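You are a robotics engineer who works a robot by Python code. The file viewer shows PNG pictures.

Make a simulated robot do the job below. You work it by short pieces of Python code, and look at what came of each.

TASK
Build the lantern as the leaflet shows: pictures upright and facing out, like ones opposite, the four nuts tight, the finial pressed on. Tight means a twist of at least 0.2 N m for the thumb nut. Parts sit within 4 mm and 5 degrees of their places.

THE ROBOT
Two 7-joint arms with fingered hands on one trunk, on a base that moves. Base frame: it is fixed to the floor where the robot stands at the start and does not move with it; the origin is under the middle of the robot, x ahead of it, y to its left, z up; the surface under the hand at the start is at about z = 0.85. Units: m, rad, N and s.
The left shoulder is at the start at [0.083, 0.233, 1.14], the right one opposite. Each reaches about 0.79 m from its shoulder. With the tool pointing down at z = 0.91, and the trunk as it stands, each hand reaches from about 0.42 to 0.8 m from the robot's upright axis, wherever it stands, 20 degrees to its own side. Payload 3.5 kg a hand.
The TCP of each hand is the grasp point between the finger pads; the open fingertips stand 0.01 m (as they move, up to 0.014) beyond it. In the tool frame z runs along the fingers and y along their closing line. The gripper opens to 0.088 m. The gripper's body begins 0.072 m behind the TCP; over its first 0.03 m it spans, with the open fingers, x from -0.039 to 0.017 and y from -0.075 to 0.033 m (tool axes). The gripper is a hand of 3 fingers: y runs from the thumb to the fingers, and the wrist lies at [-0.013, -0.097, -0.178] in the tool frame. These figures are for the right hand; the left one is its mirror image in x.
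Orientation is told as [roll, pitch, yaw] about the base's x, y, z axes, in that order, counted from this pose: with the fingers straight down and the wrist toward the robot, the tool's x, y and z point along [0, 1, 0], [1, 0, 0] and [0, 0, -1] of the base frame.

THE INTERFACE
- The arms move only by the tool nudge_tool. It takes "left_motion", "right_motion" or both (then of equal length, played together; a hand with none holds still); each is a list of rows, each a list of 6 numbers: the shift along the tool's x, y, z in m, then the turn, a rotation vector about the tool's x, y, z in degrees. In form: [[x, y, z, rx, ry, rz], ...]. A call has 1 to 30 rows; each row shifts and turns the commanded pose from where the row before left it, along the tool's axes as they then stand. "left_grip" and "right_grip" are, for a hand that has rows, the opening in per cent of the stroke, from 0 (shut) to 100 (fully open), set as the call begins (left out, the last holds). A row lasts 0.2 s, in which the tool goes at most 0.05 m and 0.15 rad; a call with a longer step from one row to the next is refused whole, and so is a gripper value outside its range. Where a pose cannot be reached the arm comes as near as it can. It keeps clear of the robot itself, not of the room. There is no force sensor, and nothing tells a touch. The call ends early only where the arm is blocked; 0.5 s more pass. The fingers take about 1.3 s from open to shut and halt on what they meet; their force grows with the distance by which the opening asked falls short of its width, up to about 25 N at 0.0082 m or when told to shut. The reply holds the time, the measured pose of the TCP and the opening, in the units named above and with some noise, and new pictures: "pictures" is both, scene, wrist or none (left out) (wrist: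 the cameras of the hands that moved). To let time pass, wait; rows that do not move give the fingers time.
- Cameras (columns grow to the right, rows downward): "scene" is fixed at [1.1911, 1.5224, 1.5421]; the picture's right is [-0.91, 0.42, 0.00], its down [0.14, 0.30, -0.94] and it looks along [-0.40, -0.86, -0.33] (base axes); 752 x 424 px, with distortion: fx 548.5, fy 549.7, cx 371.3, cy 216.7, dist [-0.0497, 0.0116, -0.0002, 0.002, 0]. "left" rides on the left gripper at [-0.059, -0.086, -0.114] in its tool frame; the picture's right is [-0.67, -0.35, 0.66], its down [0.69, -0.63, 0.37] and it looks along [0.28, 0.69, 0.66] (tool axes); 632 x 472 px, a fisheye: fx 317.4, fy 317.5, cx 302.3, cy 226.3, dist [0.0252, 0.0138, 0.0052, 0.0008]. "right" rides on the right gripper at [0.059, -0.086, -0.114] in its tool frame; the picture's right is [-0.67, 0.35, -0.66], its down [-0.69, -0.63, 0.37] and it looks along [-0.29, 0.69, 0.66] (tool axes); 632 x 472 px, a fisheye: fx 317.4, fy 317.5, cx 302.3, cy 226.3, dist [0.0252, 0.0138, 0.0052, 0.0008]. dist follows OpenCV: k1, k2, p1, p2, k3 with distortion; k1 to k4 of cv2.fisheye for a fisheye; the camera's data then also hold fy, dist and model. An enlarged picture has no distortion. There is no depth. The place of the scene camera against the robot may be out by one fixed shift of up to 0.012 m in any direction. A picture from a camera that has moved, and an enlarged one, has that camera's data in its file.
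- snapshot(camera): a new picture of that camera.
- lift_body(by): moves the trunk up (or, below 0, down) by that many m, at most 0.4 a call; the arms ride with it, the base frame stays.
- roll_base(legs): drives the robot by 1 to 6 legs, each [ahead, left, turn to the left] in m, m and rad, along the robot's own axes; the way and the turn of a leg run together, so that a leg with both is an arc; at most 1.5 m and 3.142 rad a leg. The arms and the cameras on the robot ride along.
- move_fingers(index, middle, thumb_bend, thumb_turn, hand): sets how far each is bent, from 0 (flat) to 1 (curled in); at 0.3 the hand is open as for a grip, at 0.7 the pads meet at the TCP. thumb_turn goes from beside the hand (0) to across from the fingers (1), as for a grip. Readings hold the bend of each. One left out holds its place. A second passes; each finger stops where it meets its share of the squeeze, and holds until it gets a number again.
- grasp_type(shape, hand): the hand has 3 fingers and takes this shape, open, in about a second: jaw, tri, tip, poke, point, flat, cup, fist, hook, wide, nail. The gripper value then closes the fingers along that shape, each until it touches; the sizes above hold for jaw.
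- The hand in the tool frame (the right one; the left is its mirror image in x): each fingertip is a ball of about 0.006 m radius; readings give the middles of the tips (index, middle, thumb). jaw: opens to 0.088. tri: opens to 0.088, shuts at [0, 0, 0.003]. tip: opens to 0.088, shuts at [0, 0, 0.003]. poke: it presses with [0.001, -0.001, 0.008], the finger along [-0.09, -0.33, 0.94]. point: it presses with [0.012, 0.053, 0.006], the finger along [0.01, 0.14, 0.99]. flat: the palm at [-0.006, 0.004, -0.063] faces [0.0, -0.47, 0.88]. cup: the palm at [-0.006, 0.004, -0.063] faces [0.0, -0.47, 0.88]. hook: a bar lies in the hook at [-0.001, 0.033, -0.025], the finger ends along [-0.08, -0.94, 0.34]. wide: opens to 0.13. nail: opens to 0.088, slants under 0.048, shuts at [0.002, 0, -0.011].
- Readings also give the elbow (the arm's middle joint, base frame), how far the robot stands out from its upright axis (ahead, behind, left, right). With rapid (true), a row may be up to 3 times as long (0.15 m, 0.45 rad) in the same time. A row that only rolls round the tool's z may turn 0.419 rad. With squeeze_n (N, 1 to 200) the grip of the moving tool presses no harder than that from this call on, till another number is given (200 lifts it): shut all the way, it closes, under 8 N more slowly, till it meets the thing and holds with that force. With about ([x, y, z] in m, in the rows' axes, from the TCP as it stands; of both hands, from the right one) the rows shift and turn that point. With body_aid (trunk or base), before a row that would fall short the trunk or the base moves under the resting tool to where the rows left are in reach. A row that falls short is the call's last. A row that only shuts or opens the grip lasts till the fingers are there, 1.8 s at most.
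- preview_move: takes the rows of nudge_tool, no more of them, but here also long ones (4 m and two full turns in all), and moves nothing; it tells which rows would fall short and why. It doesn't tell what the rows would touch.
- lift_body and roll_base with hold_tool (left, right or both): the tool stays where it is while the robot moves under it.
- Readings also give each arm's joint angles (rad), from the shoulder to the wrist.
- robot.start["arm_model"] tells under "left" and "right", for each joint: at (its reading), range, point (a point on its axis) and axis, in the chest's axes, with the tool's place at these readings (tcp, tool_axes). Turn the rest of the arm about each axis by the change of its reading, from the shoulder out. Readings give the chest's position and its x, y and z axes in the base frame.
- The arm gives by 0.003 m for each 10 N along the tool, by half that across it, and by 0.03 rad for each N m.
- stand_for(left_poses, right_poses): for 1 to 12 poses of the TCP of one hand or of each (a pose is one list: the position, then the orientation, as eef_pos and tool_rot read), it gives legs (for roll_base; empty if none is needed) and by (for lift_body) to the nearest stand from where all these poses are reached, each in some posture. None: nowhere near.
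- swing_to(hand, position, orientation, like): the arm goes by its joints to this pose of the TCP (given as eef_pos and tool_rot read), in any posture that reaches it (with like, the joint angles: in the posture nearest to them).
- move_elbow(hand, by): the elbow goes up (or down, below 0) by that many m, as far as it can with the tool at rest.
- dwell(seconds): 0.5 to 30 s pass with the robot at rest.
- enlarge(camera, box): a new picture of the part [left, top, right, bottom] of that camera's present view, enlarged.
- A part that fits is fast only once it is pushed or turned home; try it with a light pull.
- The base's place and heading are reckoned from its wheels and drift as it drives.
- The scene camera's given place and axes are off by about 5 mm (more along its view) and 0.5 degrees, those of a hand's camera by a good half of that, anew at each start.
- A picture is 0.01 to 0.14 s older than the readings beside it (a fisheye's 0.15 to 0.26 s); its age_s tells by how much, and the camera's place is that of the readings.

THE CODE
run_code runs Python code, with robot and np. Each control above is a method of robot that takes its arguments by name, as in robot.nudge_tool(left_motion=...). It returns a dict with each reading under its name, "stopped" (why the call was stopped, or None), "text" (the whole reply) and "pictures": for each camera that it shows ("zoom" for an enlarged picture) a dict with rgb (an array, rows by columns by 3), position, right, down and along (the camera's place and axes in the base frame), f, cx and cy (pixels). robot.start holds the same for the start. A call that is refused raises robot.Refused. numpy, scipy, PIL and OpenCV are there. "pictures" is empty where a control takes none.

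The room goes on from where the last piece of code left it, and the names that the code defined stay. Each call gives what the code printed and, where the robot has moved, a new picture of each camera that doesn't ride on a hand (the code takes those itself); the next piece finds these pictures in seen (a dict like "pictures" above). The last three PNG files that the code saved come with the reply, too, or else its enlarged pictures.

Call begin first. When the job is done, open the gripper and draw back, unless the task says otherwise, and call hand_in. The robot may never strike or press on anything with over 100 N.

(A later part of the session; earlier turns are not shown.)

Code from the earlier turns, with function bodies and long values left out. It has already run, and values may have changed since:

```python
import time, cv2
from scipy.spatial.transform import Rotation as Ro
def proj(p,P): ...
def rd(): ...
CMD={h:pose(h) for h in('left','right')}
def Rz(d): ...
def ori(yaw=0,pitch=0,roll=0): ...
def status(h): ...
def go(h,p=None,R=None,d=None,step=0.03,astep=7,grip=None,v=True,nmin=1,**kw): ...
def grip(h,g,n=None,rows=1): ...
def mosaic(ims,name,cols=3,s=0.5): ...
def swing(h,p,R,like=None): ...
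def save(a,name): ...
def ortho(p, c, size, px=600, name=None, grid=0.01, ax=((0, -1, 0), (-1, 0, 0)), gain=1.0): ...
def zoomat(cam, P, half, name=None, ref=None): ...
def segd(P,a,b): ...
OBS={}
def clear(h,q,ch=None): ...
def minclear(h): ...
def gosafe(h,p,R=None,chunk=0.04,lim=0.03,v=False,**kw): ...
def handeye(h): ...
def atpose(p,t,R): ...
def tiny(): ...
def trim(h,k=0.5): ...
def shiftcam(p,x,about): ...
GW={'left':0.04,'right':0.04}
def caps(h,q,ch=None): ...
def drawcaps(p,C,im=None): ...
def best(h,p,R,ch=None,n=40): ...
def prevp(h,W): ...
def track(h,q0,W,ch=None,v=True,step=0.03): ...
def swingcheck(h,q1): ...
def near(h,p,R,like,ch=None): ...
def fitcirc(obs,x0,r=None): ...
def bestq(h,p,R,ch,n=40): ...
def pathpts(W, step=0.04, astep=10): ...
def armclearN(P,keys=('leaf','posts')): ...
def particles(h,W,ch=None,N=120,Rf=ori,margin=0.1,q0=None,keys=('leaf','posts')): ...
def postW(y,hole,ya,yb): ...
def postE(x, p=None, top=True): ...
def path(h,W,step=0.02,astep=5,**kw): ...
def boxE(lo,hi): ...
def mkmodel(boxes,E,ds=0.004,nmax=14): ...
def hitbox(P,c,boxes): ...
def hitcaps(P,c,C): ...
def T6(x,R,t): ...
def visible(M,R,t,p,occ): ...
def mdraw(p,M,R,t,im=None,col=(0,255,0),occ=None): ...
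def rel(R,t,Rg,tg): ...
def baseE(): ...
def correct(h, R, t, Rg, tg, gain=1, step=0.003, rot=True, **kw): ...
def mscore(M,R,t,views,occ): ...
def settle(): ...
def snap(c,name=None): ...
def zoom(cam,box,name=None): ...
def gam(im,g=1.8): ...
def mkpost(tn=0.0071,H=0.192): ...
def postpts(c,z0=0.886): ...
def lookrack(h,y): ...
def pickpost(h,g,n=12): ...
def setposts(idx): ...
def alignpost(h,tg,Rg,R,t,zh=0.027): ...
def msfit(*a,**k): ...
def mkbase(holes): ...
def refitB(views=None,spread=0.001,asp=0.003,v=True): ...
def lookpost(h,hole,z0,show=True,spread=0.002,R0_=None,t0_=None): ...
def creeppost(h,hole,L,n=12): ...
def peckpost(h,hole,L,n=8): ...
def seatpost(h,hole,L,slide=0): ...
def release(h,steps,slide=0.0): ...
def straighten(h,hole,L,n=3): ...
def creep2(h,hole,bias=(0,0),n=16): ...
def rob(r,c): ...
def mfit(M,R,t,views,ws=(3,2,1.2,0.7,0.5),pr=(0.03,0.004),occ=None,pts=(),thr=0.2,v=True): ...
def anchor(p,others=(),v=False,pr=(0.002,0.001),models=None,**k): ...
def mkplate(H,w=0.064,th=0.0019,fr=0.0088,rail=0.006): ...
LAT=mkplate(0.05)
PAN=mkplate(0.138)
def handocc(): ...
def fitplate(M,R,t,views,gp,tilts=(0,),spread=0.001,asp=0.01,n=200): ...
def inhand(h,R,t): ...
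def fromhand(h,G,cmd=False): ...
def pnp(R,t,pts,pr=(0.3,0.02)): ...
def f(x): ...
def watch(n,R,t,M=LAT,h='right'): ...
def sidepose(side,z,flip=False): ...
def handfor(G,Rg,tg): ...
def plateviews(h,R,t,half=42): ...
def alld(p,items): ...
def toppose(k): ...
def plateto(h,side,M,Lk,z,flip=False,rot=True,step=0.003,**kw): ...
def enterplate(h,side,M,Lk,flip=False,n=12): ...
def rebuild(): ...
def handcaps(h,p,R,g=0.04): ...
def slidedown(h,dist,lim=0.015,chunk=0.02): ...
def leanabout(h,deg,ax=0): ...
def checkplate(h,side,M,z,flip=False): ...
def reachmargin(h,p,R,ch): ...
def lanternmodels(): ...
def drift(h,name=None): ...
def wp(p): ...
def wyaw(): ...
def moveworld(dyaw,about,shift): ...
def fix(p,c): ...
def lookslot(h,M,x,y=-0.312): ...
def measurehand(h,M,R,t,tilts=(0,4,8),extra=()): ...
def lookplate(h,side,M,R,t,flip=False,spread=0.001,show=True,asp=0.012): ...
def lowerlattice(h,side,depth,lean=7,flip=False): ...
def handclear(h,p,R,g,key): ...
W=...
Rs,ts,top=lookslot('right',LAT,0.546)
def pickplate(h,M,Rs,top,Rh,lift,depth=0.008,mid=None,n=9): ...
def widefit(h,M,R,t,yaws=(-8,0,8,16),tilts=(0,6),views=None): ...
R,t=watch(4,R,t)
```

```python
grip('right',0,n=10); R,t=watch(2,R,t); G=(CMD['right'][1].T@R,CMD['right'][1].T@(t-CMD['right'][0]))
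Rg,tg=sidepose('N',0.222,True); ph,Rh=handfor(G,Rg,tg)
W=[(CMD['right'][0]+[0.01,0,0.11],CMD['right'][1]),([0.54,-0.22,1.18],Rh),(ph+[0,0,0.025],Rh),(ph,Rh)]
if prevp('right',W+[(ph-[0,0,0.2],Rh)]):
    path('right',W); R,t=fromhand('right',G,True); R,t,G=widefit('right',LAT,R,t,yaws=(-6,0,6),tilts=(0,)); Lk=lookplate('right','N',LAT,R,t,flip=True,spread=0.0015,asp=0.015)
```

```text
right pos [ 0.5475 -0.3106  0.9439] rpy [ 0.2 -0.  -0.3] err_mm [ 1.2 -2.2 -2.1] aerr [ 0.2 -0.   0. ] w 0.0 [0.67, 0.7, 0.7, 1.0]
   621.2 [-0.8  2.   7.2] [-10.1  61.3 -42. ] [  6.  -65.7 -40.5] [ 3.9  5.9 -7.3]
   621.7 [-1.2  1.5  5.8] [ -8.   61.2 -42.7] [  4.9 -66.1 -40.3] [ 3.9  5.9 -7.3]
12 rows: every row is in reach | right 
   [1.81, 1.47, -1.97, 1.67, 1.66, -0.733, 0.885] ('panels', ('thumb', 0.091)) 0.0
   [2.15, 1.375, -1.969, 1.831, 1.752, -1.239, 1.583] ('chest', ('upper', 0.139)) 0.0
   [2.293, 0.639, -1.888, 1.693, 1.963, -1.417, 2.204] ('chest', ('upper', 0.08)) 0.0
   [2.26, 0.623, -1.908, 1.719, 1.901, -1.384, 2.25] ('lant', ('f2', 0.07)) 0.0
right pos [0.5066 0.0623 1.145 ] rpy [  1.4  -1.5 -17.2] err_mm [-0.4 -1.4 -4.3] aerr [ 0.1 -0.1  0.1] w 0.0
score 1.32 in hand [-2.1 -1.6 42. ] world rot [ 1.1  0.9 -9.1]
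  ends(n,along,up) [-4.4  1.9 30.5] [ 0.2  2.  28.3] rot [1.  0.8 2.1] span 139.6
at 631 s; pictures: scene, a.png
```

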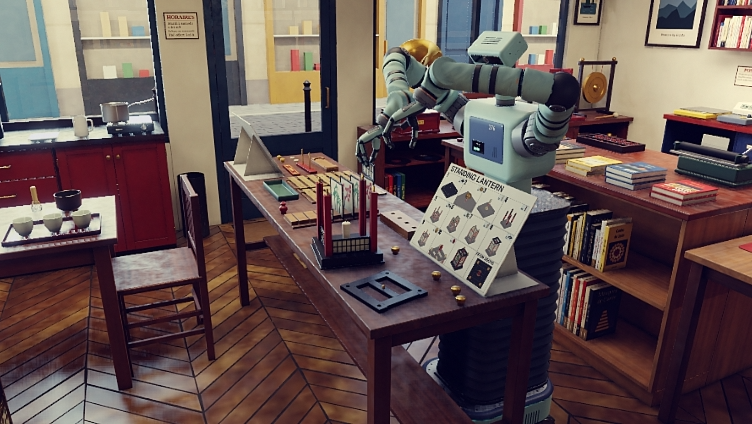

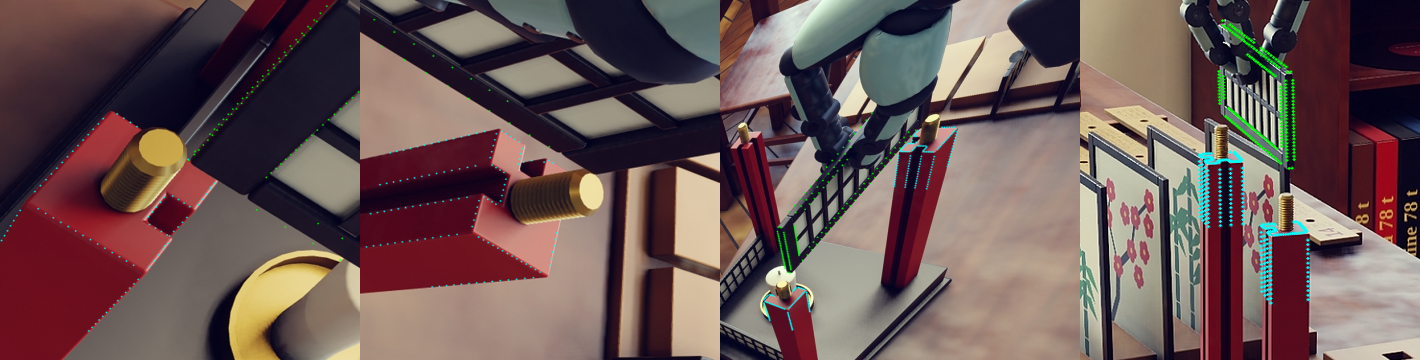

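```python
trim('right',0.7)
Lk=plateto('right','N',LAT,Lk,0.022,flip=True,spread=0.0015); print(rd()['right_fingertips'])
Lk=plateto('right','N',LAT,Lk,0.02,flip=True); print(rd()['right_fingertips'])
```

```text
ends(n,along,up) [ 1.5  0.  21.8] [-0.2  0.1 22.6] rot [-0.3  0.2 -0.8] span 140.1
[[0.0069, 0.0039, 0.0036], [-0.0072, 0.0059, 0.0025], [-0.0002, -0.0067, 0.002]]
  ends(n,along,up) [ 1.   0.7 20.3] [-0.5  0.7 19.9] rot [ 0.2 -1.  -0.7] span 139.9
[[0.0087, 0.0046, 0.0033], [-0.0072, 0.0059, 0.0025], [-0.0002, -0.0067, 0.002]]
at 633 s; pictures: scene, a.png
```

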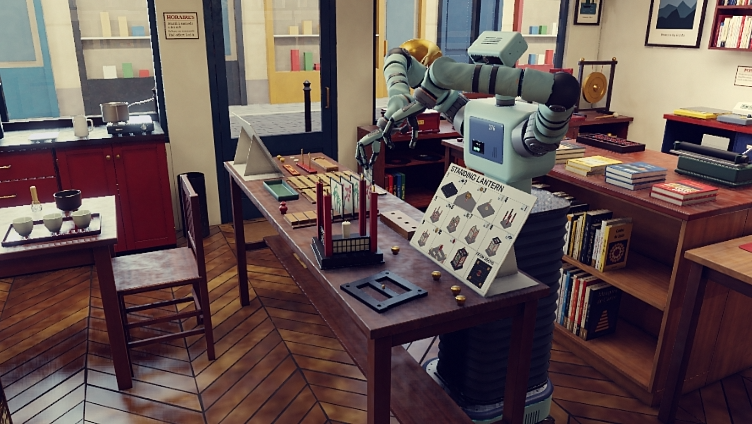

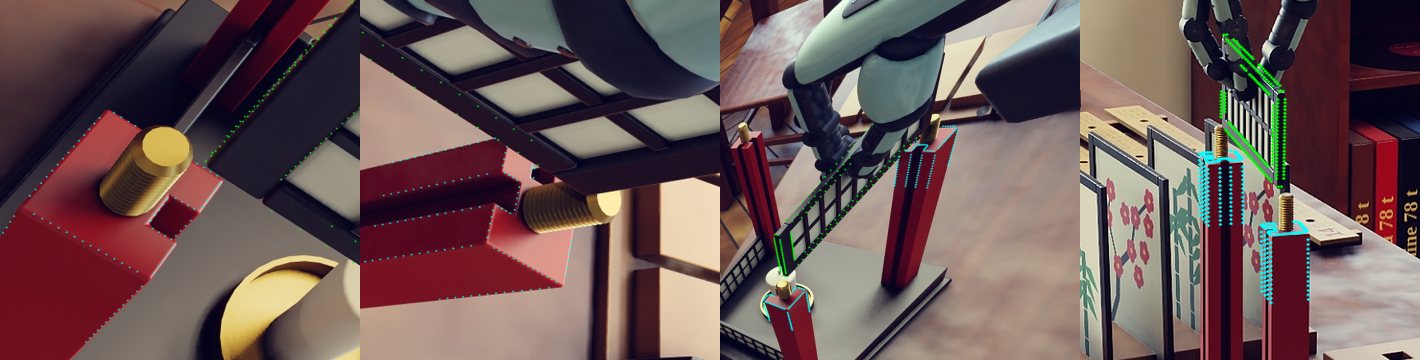

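```python
Lk=plateto('right','N',LAT,Lk,0.004,flip=True)
ok,Lk=enterplate('right','N',LAT,Lk,flip=True,n=10); print(ok,status('right'))
v=Lk['views']; mosaic([gam(v[1]['rgb'],1.5),gam(v[2]['rgb'],1.5)],'b.png',2,0.6)
```

```text
ends(n,along,up) [ 0.3 -0.5  3.8] [ 1.  -0.5  4.3] rot [-0.2  0.4  0.3] span 140.1
fix  ends(n,along,up) [-0.7 -0.1  1.2] [-0.2 -0.1  1.3] rot [-0.   0.6  0.2] span 140.0
down -4.0  ends(n,along,up) [-0.2 -0.5 -0.8] [-2.4 -0.5  0.7] rot [-0.7 -0.1 -1. ] span 139.8
fix  ends(n,along,up) [ 1.2  0.4 -0.9] [ 0.9  0.4 -3. ] rot [ 0.9  0.8 -0.1] span 139.9
fix  ends(n,along,up) [0.7 0.5 0.7] [ 0.   0.5 -2.4] rot [ 1.4  0.8 -0.3] span 140.0
down -3.7  ends(n,along,up) [ 0.2 -0.6 -2. ] [-0.3 -0.5 -5.7] rot [ 1.6  0.4 -0.2] span 140.2
down -2.0  ends(n,along,up) [ 0.5  0.4 -4.3] [ 0.4  0.4 -8.2] rot [ 1.7  0.4 -0.1] span 139.9
True right pos [0.5067 0.0601 1.1118] rpy [  1.8  -1.8 -17.4] err_mm [-0.4  0.1  0.7] aerr [-0.5 -0.2 -0.2] w 0.0
at 643 s; pictures: scene, a.png, b.png
```

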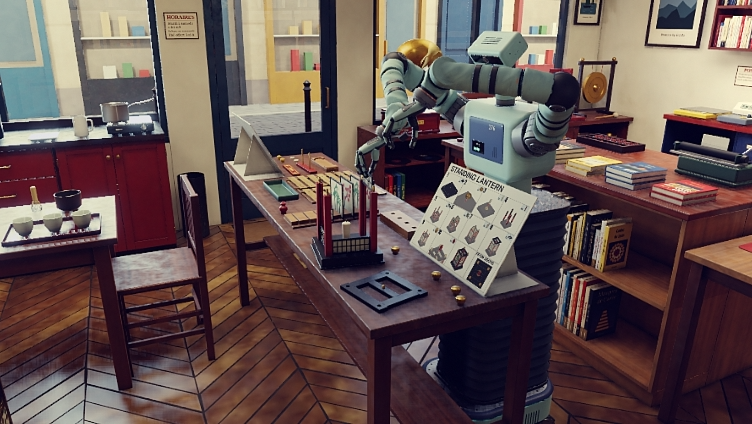

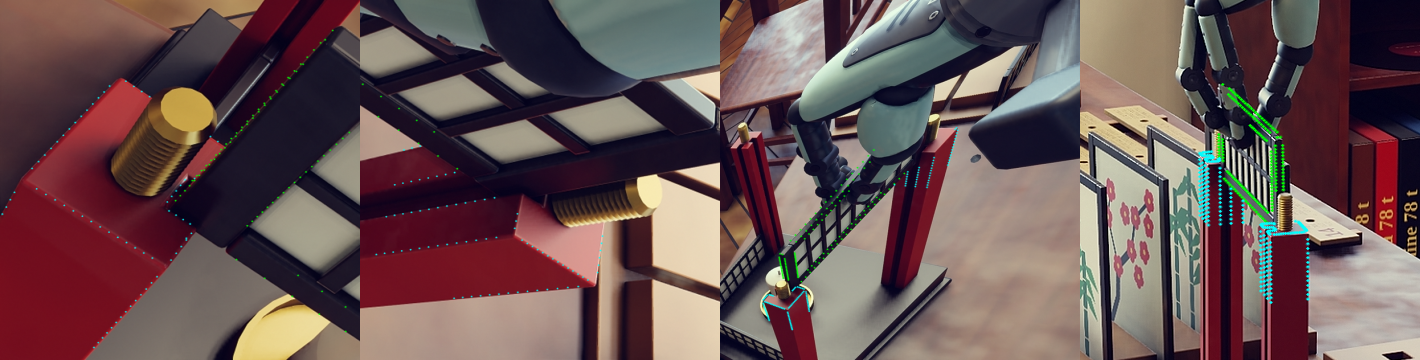

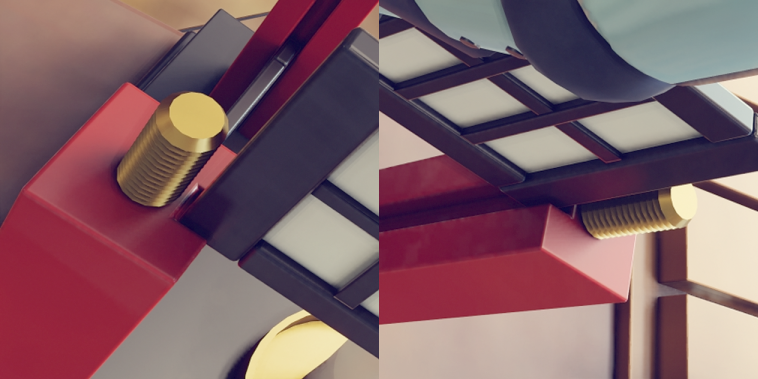

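```python
def levelplate(h,Lk,dz=-0.003):
    e=Lk['e'].mean(0)*1e-3; correct(h,Lk['R'],Lk['t'],Lk['Rg'],Lk['mid']+[0,0,e[2]+dz],step=0.002,v=False,nmin=2); return -(e[2]+dz)
dep=levelplate('right',Lk); print(lowerlattice('right','N',dep,lean=0,flip=True))
```

```text
down 0.03 lant ('f2', 0.039) err [ 1.9 -0.6  1.2] base [-0.1 -0.   0. ]
  down 0.06 lant ('knuck', 0.037) err [ 0.  -1.4  1.2] base [ 0. -0.  0.]
  down 0.02 lant ('knuck', 0.036) err [ 0.  -1.2  1.7] base [0. 0. 0.]
  down 0.04 lant ('knuck', 0.035) err [-0.6 -1.9  1. ] base [-0.   0.1  0. ]
  down 0.06 lant ('knuck', 0.035) err [-0.8 -0.5  1.2] base [-0.  -0.1  0. ]
  down 0.08 lant ('palm', 0.035) err [-1.9 -1.7  0.8] base [-0.   0.1  0. ]
  down 0.1 lant ('knuck', 0.024) err [-2.2 -2.5 -1.5] base [0. 0. 0.]
  down 0.12 lant ('knuck', 0.016) err [ 0. -1. -0.] base [ 0. -0.  0.]
  down 0.121 lant ('knuck', 0.016) err [ 0.3 -1.2  0.5] base [0. 0. 0.]
left to slide mm 2
right pos [0.5047 0.0599 1.1308] rpy [  0.7  -1.9 -17.4] err_mm [-1.9 -1.1  0.8] aerr [ 0.2  0.1 -0.3] w 0.0166
  seat (n,along,up) [-0.5  1.3 -0.9] [-0.3 -0.1  0.3]
True
at 664 s; pictures: scene, b.png, a.png
```

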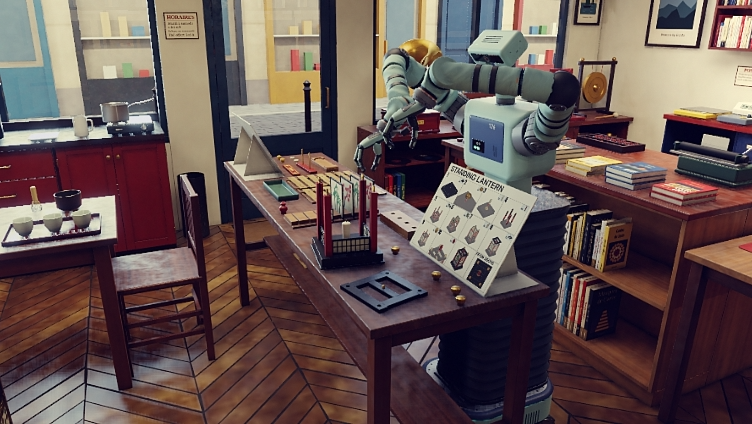

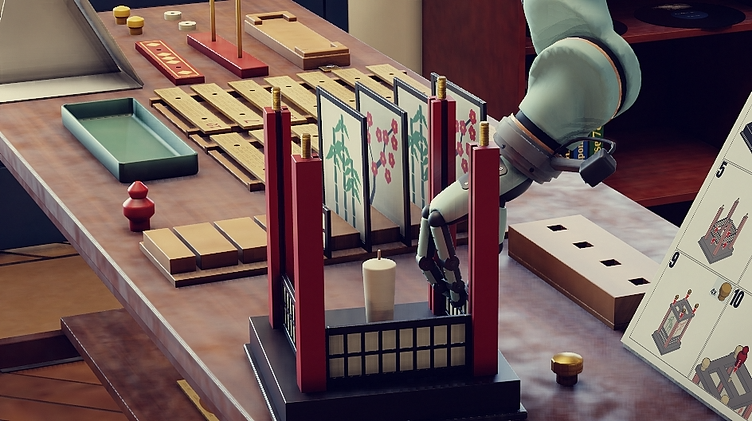

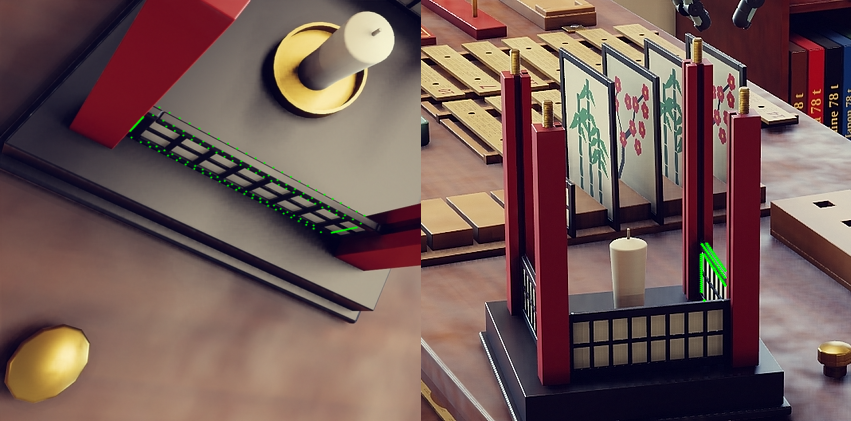

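```python
grip('right',18); GW['right']=0.015
W=[([0.505,0.06,1.18],ori(-15)),([0.53,-0.2,1.17],ori(0,10)),(wp([0.515,-0.312,1.08]),ori(0,17)),(wp([0.508,-0.312,0.94]),ori(0,17))]
if prevp('right',W): path('right',W,step=0.03,astep=7)
trim('right'); Rs,ts,top=lookslot('right',LAT,0.504); z=zoomat('scene',[0.49,-0.31,0.97],30,'b.png')
```

```text
right pos [0.5051 0.0597 1.1299] rpy [  0.7  -1.9 -17.4] err_mm [-1.5 -1.3 -0.1] aerr [ 0.2  0.1 -0.3] w 0.0166 [0.62, 0.63, 0.62, 1.0]
9 rows: every row is in reach | right 
   [2.292, 0.66, -1.873, 1.684, 2.004, -1.428, 2.121] ('chest', ('upper', 0.084)) 0.0166
   [1.991, 1.34, -1.775, 1.703, 2.047, -1.311, 1.129] ('chest', ('upper', 0.141)) 0.0166
   [1.782, 1.463, -1.834, 1.592, 2.079, -1.176, 0.768] ('panels', ('thumb', 0.08)) 0.0166
   [1.508, 1.335, -1.888, 1.555, 1.801, -0.806, 0.777] ('panels', ('thumb2', 0.016)) 0.0166
right pos [ 0.5082 -0.3108  0.9388] rpy [ 0.1 17.  -0.1] err_mm [-0.6 -1.1 -1.2] aerr [ 0.1  0.  -0.1] w 0.0166
top [ 0.5035 -0.3102  0.9086] [-0.1 -0.1 -0.4] model [ 0.5048 -0.3097  0.9085]
at 672 s; pictures: scene, a.png, b.png
```

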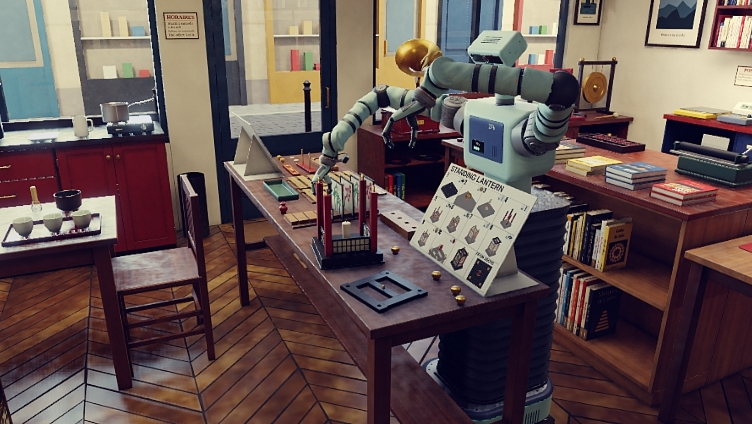

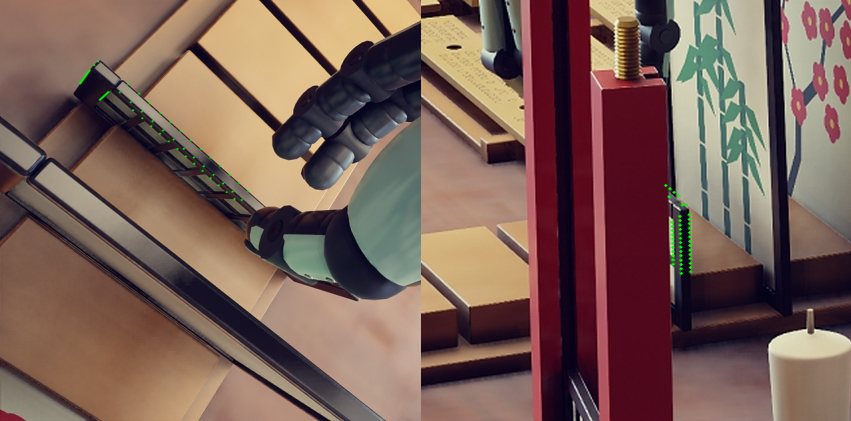

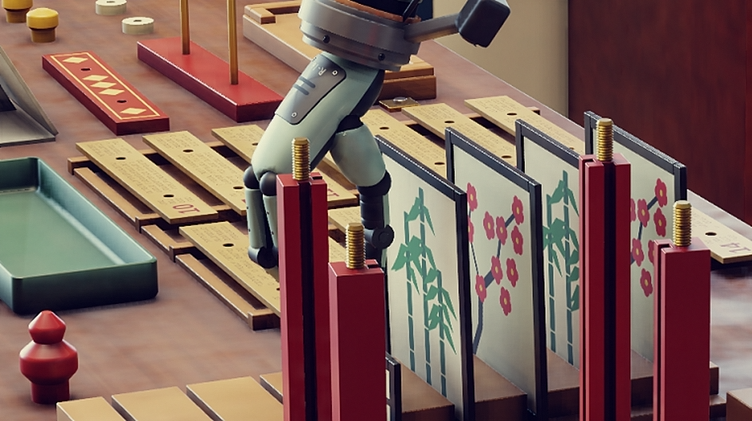

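```python
Rh=ori(-0.4,16); c=top+[0.0005,0.001,-0.0115]
go('right',c-Rh@[0,0,0.003],Rh,step=0.008); print(minclear('right'))
grip('right',0,n=6); print(rd()['right_fingertips']); GW['right']=0.006
go('right',d=[0.001,0,0.03],step=0.003); print(rd()['right_fingertips']); s1=snap('right')
c2=c+[0.045,0,0.05]; Rh=ori(-0.4,0); go('right',c2-Rh@[0,0,0.003],Rh,step=0.006,astep=2.5)
grip('right',0,n=9); print(rd()['right_fingertips'])
R,t,G=widefit('right',LAT,Rs,c2+[0,0,-0.0385],yaws=(0,7,14),tilts=(-6,2,10)); s2=snap('right'); mosaic([s1['rgb'],s2['rgb']],'b.png',2,0.9)
```

```text
right pos [ 0.5038 -0.3108  0.8997] rpy [ 0.2 16.  -0.6] err_mm [-1.  -1.6 -0.3] aerr [ 0.2  0.  -0.3] w 0.0166
('panels', ('hand', 0.009))
right pos [ 0.5058 -0.3105  0.9002] rpy [ 0.1 16.  -0.6] err_mm [ 1.  -1.3  0.2] aerr [ 0.1 -0.  -0.3] w 0.0 [0.66, 0.7, 0.68, 1.0]
[[0.0065, 0.0038, 0.004], [-0.0069, 0.005, 0.0032], [-0.0004, -0.0088, 0.0017]]
right pos [ 0.5038 -0.3108  0.9311] rpy [ 0.1 16.  -0.6] err_mm [-2.  -1.6  1.1] aerr [ 0.1 -0.  -0.3] w 0.0
[[0.0077, 0.0033, 0.0046], [-0.0083, 0.0055, 0.0036], [0.0005, -0.0087, 0.0019]]
right pos [ 0.5456 -0.3105  0.9515] rpy [ 0.  -0.1 -0.4] err_mm [-3.4 -1.3  1.4] aerr [-0.  -0.1 -0. ] w 0.0
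right pos [ 0.5456 -0.3105  0.9513] rpy [ 0.  -0.1 -0.4] err_mm [-3.4 -1.3  1.2] aerr [-0.  -0.1 -0. ] w 0.0 [0.68, 0.7, 0.68, 1.0]
[[0.0077, 0.0033, 0.0046], [-0.0073, 0.006, 0.0032], [0.0005, -0.0087, 0.0019]]
score 1.42 in hand [-1.  -3.3 43.3] world rot [-1.6  2.9  7.8]
at 681 s; pictures: scene, a.png, b.png
```

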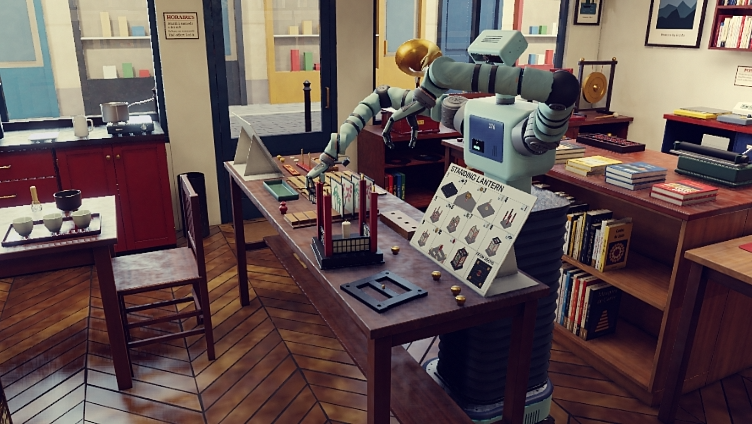

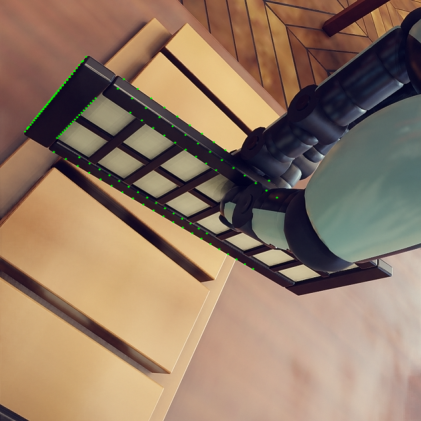

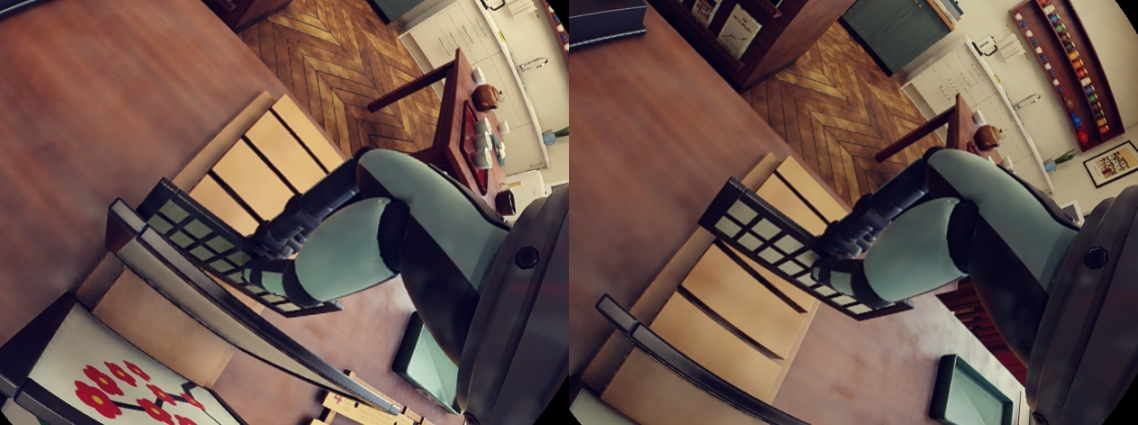

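```python
def bringplate(h,side,M,G,flip,via,z=0.224):
    Rg,tg=sidepose(side,z,flip); ph,Rh=handfor(G,Rg,tg)
    W=[(p,Rh if R is None else R) for p,R in via]+[(ph+[0,0,0.02],Rh),(ph,Rh)]
    if not prevp(h,W+[(ph-[0,0,0.15],Rh)]): return None
    path(h,W); trim(h,0.6); R,t=fromhand(h,G,True); R,t,G=widefit(h,M,R,t,yaws=(-5,0,5),tilts=(0,))
    Lk=lookplate(h,side,M,R,t,flip=flip,spread=0.0015,asp=0.015)
    for i in range(3):
        Lk=plateto(h,side,M,Lk,0.021,flip=flip,spread=0.0012)
        if np.abs(Lk['e'][:,0]).max()<1.6 and abs(Lk['e'][:,1].mean())<0.9 and abs(Lk['e'][0,2]-Lk['e'][1,2])<1.5: break
    return Lk
Lk=bringplate('right','R',LAT,G,True,[(CMD['right'][0]+[0.01,0,0.11],CMD['right'][1]),([0.55,-0.2,1.18],ori(35)),([0.55,-0.1,1.18],None)])
```

```text
12 rows: every row is in reach | right 
   [1.71, 1.475, -1.847, 1.656, 1.653, -0.782, 0.881] ('panels', ('thumb', 0.094)) 0.0
   [1.852, 1.407, -1.627, 1.597, 2.281, -1.072, 0.19] ('chest', ('upper', 0.146)) 0.0
   [1.705, 1.141, -1.391, 1.37, 2.658, -1.312, -0.354] ('lant', ('f2', 0.115)) 0.0
   [1.688, 0.946, -1.326, 1.318, 2.505, -1.251, -0.22] ('lant', ('f2', 0.09)) 0.0
   [1.649, 0.946, -1.325, 1.346, 2.466, -1.21, -0.234] ('lant', ('f1', 0.075)) 0.0
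right pos [ 0.5595 -0.0205  1.1534] rpy [ 1.9 -2.8 70.4] err_mm [-2.3 -1.6  0.3] aerr [-0.   0.  -0.1] w 0.0
score 1.44 in hand [-1.3 -4.1 42.8] world rot [-0.   0.6 79.9]
  ends(n,along,up) [-2.2  4.  34. ] [-1.1  4.  33.9] rot [0.  0.9 0.5] span 140.1
  ends(n,along,up) [ 1.6 -0.3 19.9] [-1.4 -0.2 20.8] rot [-0.4  0.5 -1.3] span 140.0
  ends(n,along,up) [ 0.2 -0.3 21.3] [ 0.4 -0.3 21.1] rot [ 0.1 -0.   0.1] span 140.0
at 693 s; pictures: scene, a.png
```

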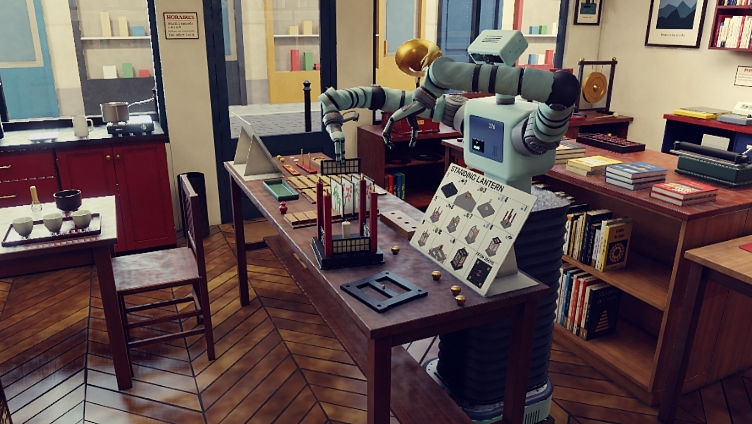

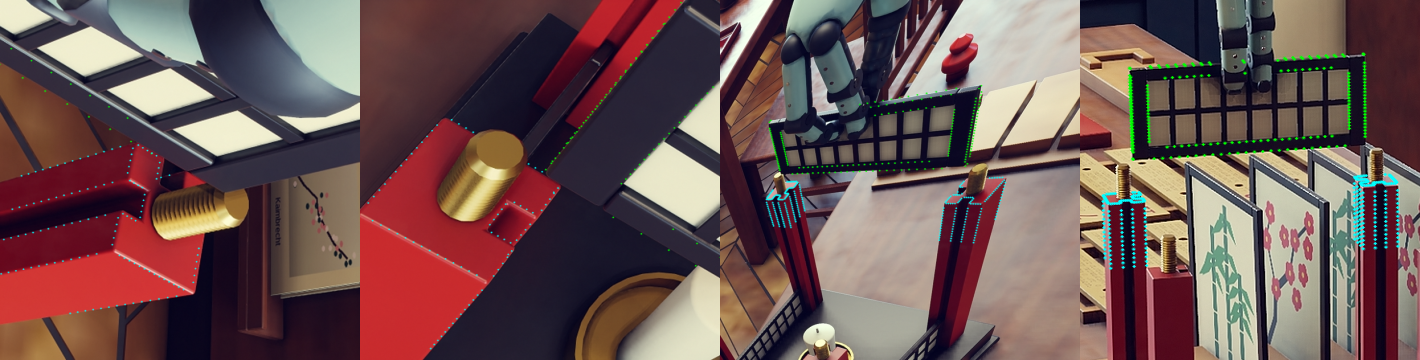

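```python
Lk=plateto('right','R',LAT,Lk,0.004,flip=True)
ok,Lk=enterplate('right','R',LAT,Lk,flip=True,n=10); print(ok,status('right'))
v=Lk['views']; mosaic([gam(v[1]['rgb'],1.5),gam(v[2]['rgb'],1.5)],'b.png',2,0.6)
```

```text
ends(n,along,up) [-1.1  0.1  3.1] [0.8 0.1 2.9] rot [0.1 0.3 0.9] span 140.1
fix  ends(n,along,up) [-0.1 -1.2  1.8] [ 0.8 -1.2  2. ] rot [-0.1  0.7  0.4] span 140.0
fix  ends(n,along,up) [0.  0.1 1.9] [-1.8  0.1  1.5] rot [ 0.2  0.8 -0.8] span 140.0
fix  ends(n,along,up) [-1.5 -0.1  1.1] [ 0.4 -0.1  0.4] rot [0.3 1.4 0.8] span 140.2
fix  ends(n,along,up) [-0.3 -0.1  2.2] [ 0.3 -0.1  3.1] rot [-0.4  0.5  0.3] span 140.1
down -4.0  ends(n,along,up) [-0.8  1.5 -1. ] [ 0.6  1.6 -1.9] rot [0.4 0.  0.6] span 140.1
fix  ends(n,along,up) [ 0.8 -0.1  0.5] [ 0.4 -0.1 -1.2] rot [ 0.7  0.3 -0.2] span 140.1
down -3.5  ends(n,along,up) [ 0.6 -0.6 -3.9] [-0.3 -0.6 -4.1] rot [ 0.1  0.5 -0.4] span 140.0
True right pos [ 0.5647 -0.0216  1.116 ] rpy [ 2.6 -3.8 69.6] err_mm [-0.2 -1.8  0. ] aerr [-0.2 -0.2  0.2] w 0.0
at 703 s; pictures: scene, a.png, b.png
```

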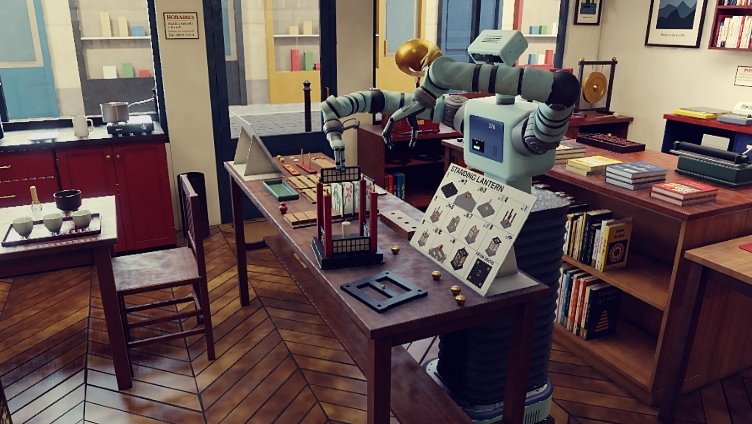

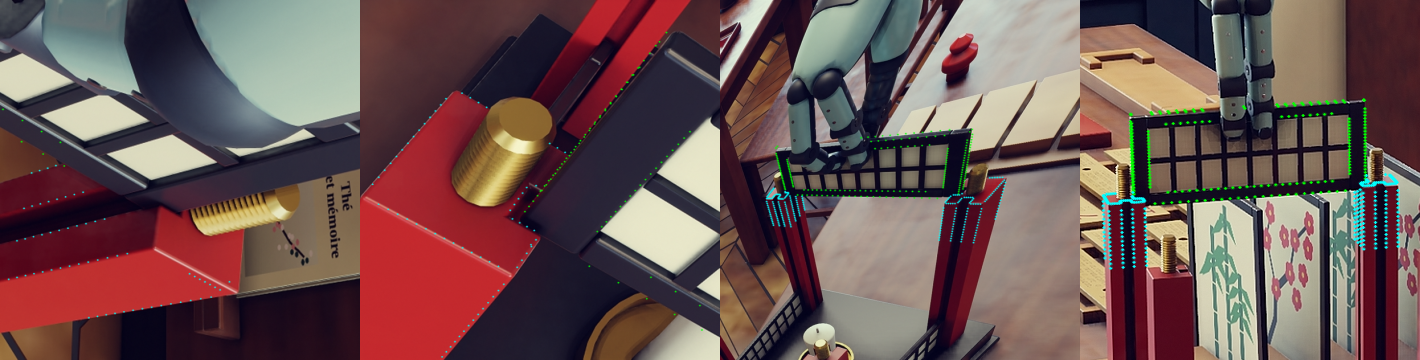

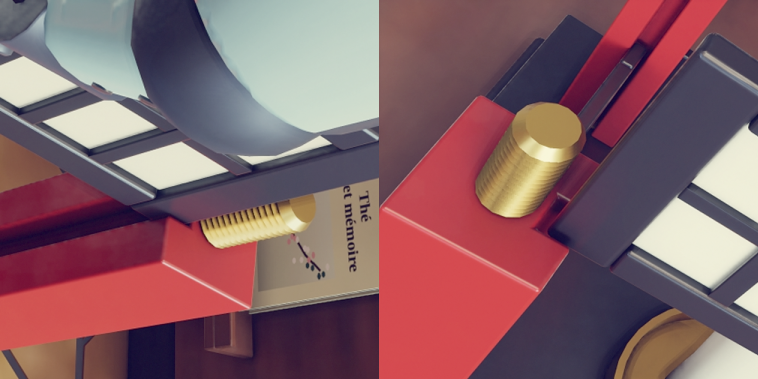

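```python
dep=levelplate('right',Lk); print(lowerlattice('right','R',dep,lean=0,flip=True))
```

```text
down 0.03 lant ('f2', 0.038) err [-0.8 -0.5  0.4] base [0. 0. 0.]
  down 0.06 lant ('f2', 0.032) err [-1.2 -1.2  0. ] base [-0.  0.  0.]
  down 0.02 lant ('knuck', 0.031) err [-1.3  0.1 -1. ] base [-0. -0.  0.]
  down 0.04 lant ('knuck', 0.03) err [-1.4 -0.2 -0.6] base [0. 0. 0.]
  down 0.06 lant ('knuck', 0.03) err [-2.1 -1.6 -0.4] base [0. 0. 0.]
  down 0.08 lant ('palm', 0.03) err [-0.9 -1.2 -0.4] base [ 0. -0.  0.]
  down 0.1 lant ('f1', 0.029) err [-1.8 -0.9 -0.5] base [0. 0. 0.]
  down 0.12 lant ('f1', 0.02) err [-1.6 -1.2 -1.6] base [-0.  0.  0.]
  down 0.123 lant ('f1', 0.019) err [-1.5 -0.9 -0.9] base [-0.  -0.2  0. ]
left to slide mm 2
right pos [ 0.5599 -0.0206  1.1286] rpy [ 2.5 -4.2 69.6] err_mm [-4.2 -0.4 -1.4] aerr [-0.3 -0.2 -0.3] w 0.0143
  seat (n,along,up) [-0.4 -1.2 -0.1] [-0.2 -0.2  0.2]
True
at 725 s; pictures: scene, b.png, a.png
```

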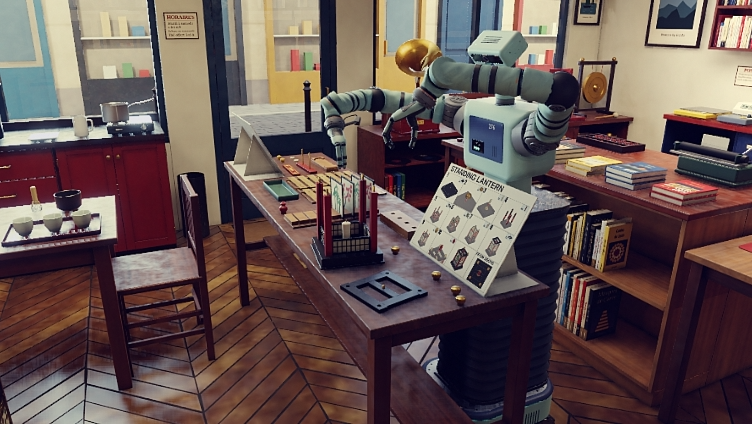

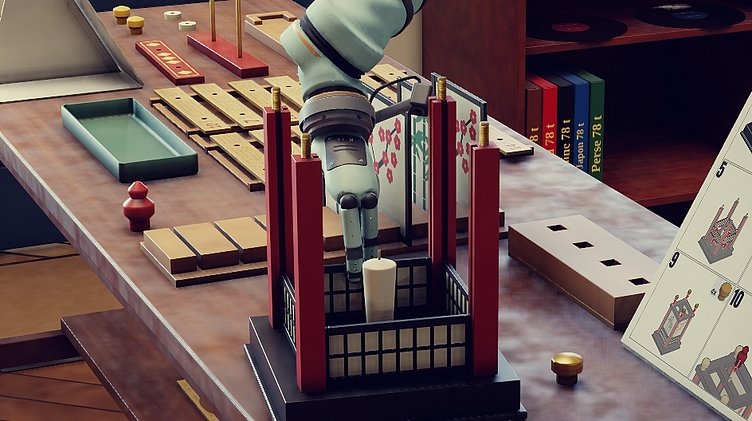

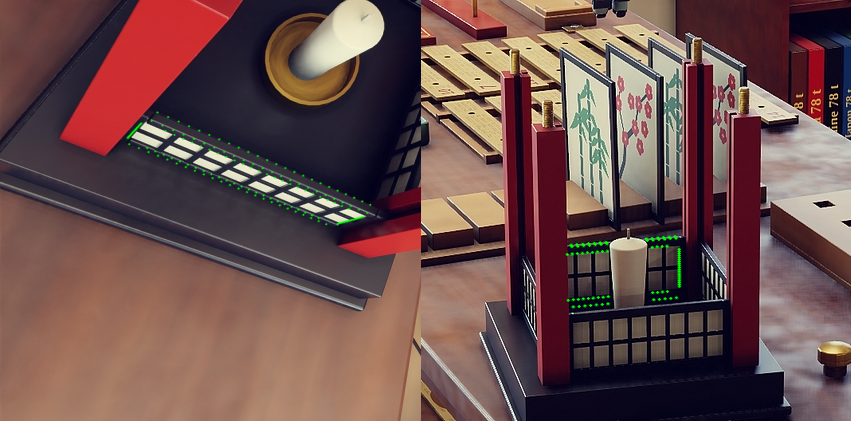

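```python
go('right',[0.54,-0.2,1.2],ori(30))
q1=near('left',[0.52,0.36,1.22],ori(-75),[1.75,1.3,-1.5,1.5,2.7,-1.4,-0.6])
if swingcheck('left',q1)>0.06:
    swing('left',[0.52,0.36,1.22],ori(-75),like=q1)
    gosafe('left',[0.50,0.27,1.10],ori(-95))
    pl=snap('left')
    def leafpt(s,y): return wp([0.3495-0.153*s,y,0.85+0.262*s])
    up=np.array([-0.153,0,0.262]); up/=np.linalg.norm(up); out=[]
    for s,y,sz in((0.15,0.315,0.11),(0.45,0.315,0.11),(0.15,0.415,0.11),(0.45,0.415,0.11),(0.15,0.21,0.11),(0.45,0.21,0.11)):
        c=leafpt(s,y); u=proj(pl,c)[0]
        if 10<u[0]<622 and 10<u[1]<462:
            z=zoomat('left',c,95,None,pl); out.append(ortho(z,c,sz,450,ax=((0,1,0),-up)))
    print(len(out)); mosaic(out,'a.png',3,1); save(pl['rgb'],'b.png')
```

```text
right pos [ 0.5357 -0.1999  1.1988] rpy [-0.3 -0.3 29.9] err_mm [-4.3  0.1 -1.2] aerr [-0.1 -0.4 -0.1] w 0.0143
near [ 1.65  1.31 -1.24  1.3   2.8  -1.69 -0.4 ] 0.0 [0.24 0.53 1.33]
swing (0.126, 'leaf', 'upper') tcp box [0.51 0.18 1.22] [0.68 0.43 1.49]
left pos [0.5194 0.3593 1.2212] rpy [  0.   -0.2 -75.1] err_mm [-0.6 -0.7  1.2] aerr [-0.2 -0.1 -0.1] w 0.0404 [1.689, 1.325, -1.295, 1.312, 2.822, -1.662, -0.419] [0.2381, 0.5372, 1.3326]
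left pos [0.4989 0.2716 1.1005] rpy [ -0.3   0.  -94.7] err_mm [-1.1  1.6  0.5] aerr [0.  0.3 0.3] w 0.0404 ('leaf', ('upper', 0.094))
3
at 736 s; pictures: scene, a.png, b.png
```

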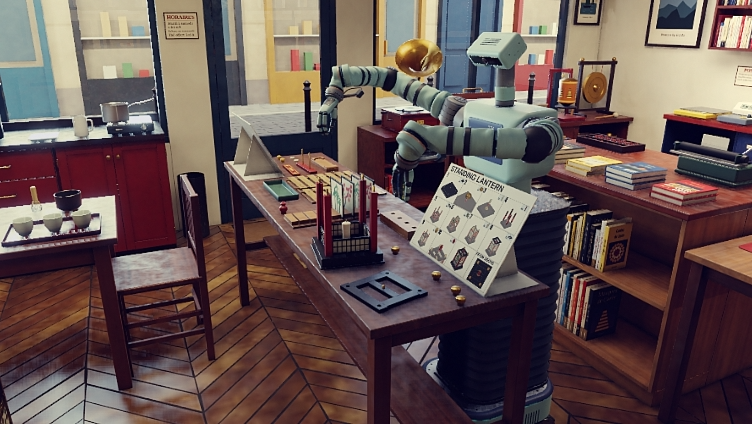

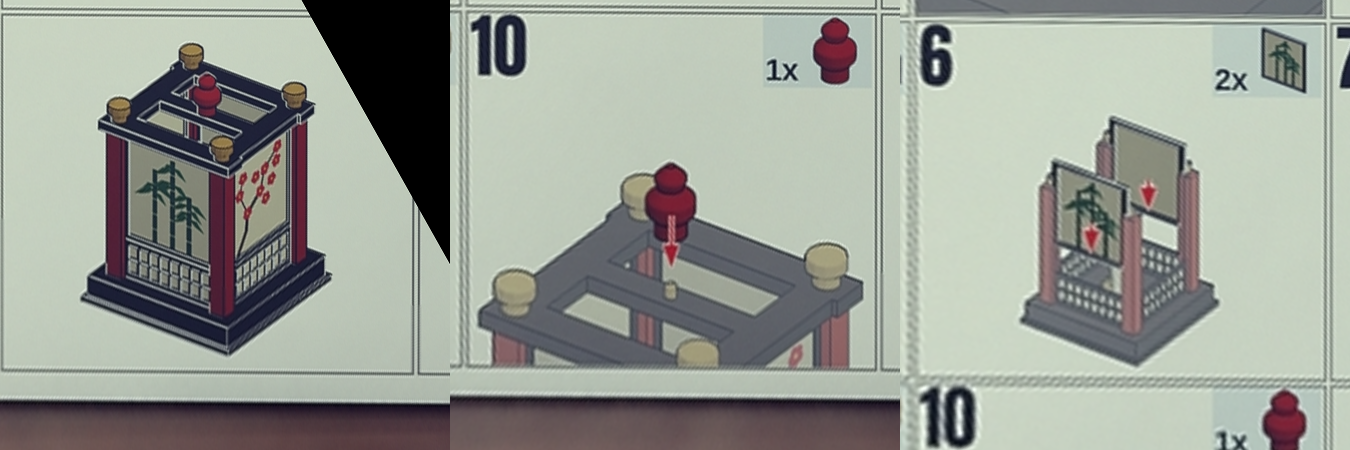

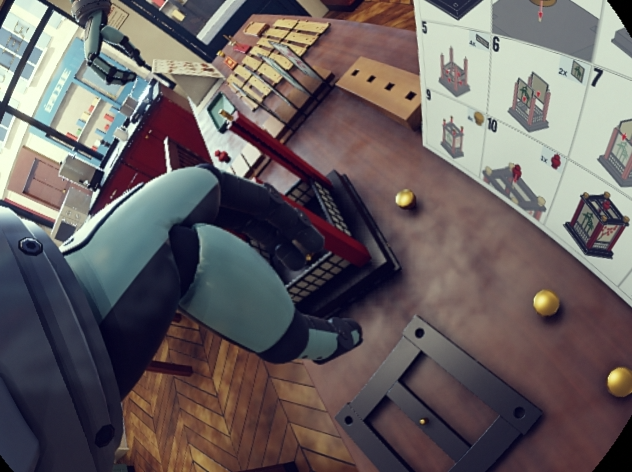

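```python
gosafe('left',[0.52,0.33,1.25],ori(-60)); go('left',[0.52,0.30,1.25],ori(-25))
trim('right',0.7); grip('right',19); GW['right']=0.016
W=[(wp([0.4645,-0.311,1.1]),ori(0)),(wp([0.4645,-0.311,1.03]),ori(0))]
if prevp('right',W): path('right',W,step=0.03,astep=7)
trim('right'); Rs,ts,top=lookslot('right',PAN,0.4645,-0.311)
```

```text
left pos [0.5216 0.3299 1.2506] rpy [ -0.4   0.1 -60.2] err_mm [ 1.6 -0.1  0.6] aerr [-0.1  0.4 -0.2] w 0.0404 ('leaf', ('upper', 0.134))
left pos [0.5212 0.2991 1.2501] rpy [  0.1  -0.3 -24.9] err_mm [ 1.2 -0.9  0.1] aerr [-0.1 -0.3  0.1] w 0.0404
right pos [ 0.5354 -0.2001  1.1992] rpy [-0.3 -0.3 29.9] err_mm [-1.5 -0.1 -0.1] aerr [-0.  -0.2 -0. ] w 0.0155 [0.62, 0.63, 0.63, 1.0]
4 rows: every row is in reach | right 
   [1.641, 1.787, -1.637, 2.033, 1.641, -0.969, 0.988] ('panels', ('f2', 0.093)) 0.0156
   [1.484, 1.719, -1.682, 2.028, 1.368, -0.792, 1.101] ('panels', ('thumb', 0.025)) 0.0156
right pos [ 0.4659 -0.3096  1.0301] rpy [0.2 0.1 0.2] err_mm [ 0.6 -0.9  0.1] aerr [0.2 0.1 0.2] w 0.0156
top [ 0.4644 -0.309   0.9969] [-0.1  0.5 -0.7] model [ 0.4653 -0.3087  0.9965]
at 746 s; pictures: scene, a.png
```

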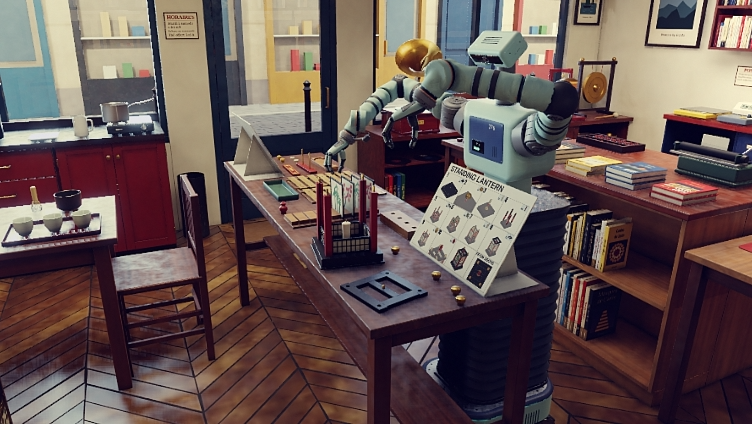

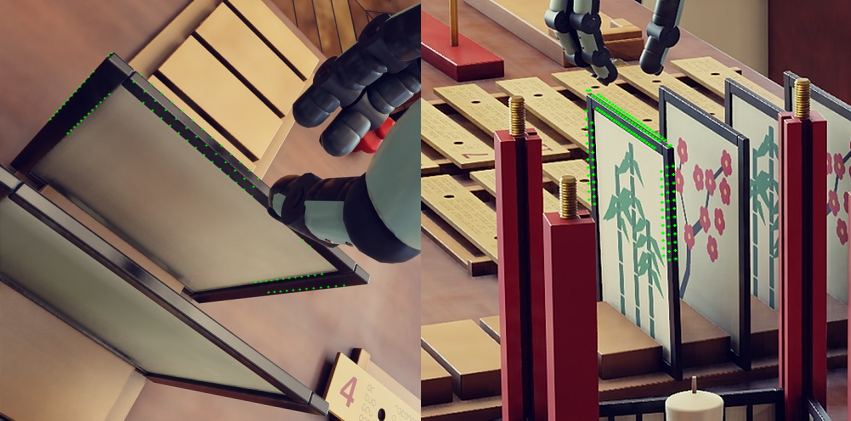

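```python
R,t=pickplate('right',PAN,Rs,top+[0.0005,0.0008,0],ori(-0.6,-2),0.035,depth=0.011)
def widefit(h,M,R,t,yaws=(-8,0,8,16),tilts=(0,6),views=None):
    if views is None:
        pr=snap(h); z1=zoomat(h,t+R@[0,0,M['H']*0.55],125,None,pr); views=[atpose(x,*CMD[h]) for x in(pr,z1)]
    gp=CMD[h][0]+CMD[h][1]@[0,0,0.003]; occ=handocc(); best=None
    M2=dict(M); c=R.T@(gp-t); M2['P']=M['P']-c; M2['boxes']=[(a-c,b-c) for a,b in M['boxes']]   # search about the pinch
    for y in yaws:
        for a in tilts:
            dR=Rz(y)@Ro.from_rotvec(R[:,1]*np.radians(a)).as_matrix()
            r,tt=msfit(M2,dR@R,gp,views,spread=0.0015,aspread=0.03,n=300,top=2,pr=(0.08,0.004),occ=occ); s=mscore(M2,r,tt,views,occ)
            if best is None or s>best[0]: best=(s,r,tt-r@c)
    s,R,t=best; G=(CMD[h][1].T@R,CMD[h][1].T@(t-CMD[h][0])); print('score',round(float(s),2),'in hand',(G[1]*1000).round(1),'world rot',np.degrees(Ro.from_matrix(R).as_rotvec()).round(1))
    z2=zoomat('scene',t+R@[0,0,M['H']*0.6],34)
    save(np.hstack([cv2.resize(mdraw(views[1],M,R,t),(421,421),interpolation=cv2.INTER_AREA),mdraw(z2,M,R,t)[:,170:600]]),'a.png'); return R,t,G
R,t,G=widefit('right',PAN,R,t,yaws=(0,6,12),tilts=(-2,3))
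```

```text
right pos [ 0.4653 -0.306   0.986 ] rpy [ 0.3 -1.9 -0.6] err_mm [0.5 2.2 0.1] aerr [0.3 0.1 0. ] w 0.0156
('panels', ('thumb', 0.005))
right pos [ 0.4652 -0.306   0.9861] rpy [ 0.3 -1.8 -0.6] err_mm [0.4 2.2 0.2] aerr [0.3 0.2 0. ] w 0.0 [0.68, 0.7, 0.69, 1.0]
[[0.0082, 0.0038, 0.0042], [-0.0075, 0.0043, 0.0029], [-0.0001, -0.0086, 0.0028]]
right pos [ 0.4663 -0.3066  1.0212] rpy [ 0.3 -1.8 -0.6] err_mm [1.5 1.6 0.3] aerr [0.3 0.2 0. ] w 0.0
[[0.0082, 0.0038, 0.0042], [-0.0064, 0.0047, 0.0032], [-0.0001, -0.0075, 0.0023]]
score 1.41 in hand [ -3.   -9.  126.4] world rot [-0.3  1.6  2.8]
at 751 s; pictures: scene, a.png
```

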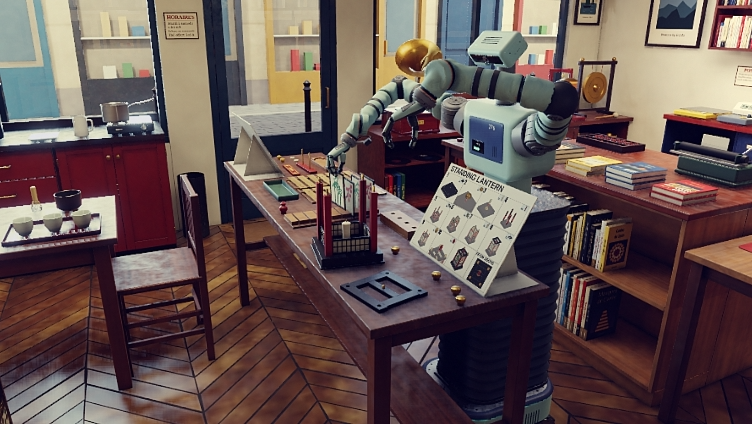

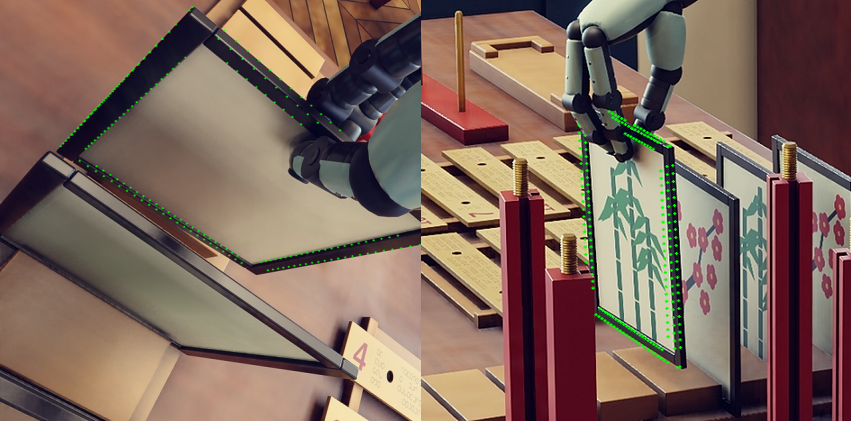

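```python
import inspect
status()
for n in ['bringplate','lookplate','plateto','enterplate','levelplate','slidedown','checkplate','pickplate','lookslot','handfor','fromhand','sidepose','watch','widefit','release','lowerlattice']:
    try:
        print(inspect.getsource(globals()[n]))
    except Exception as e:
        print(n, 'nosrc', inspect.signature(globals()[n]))
```

```text
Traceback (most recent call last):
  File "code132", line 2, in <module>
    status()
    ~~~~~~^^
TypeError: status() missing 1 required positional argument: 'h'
at 751 s; pictures: none, as the robot has not moved
```

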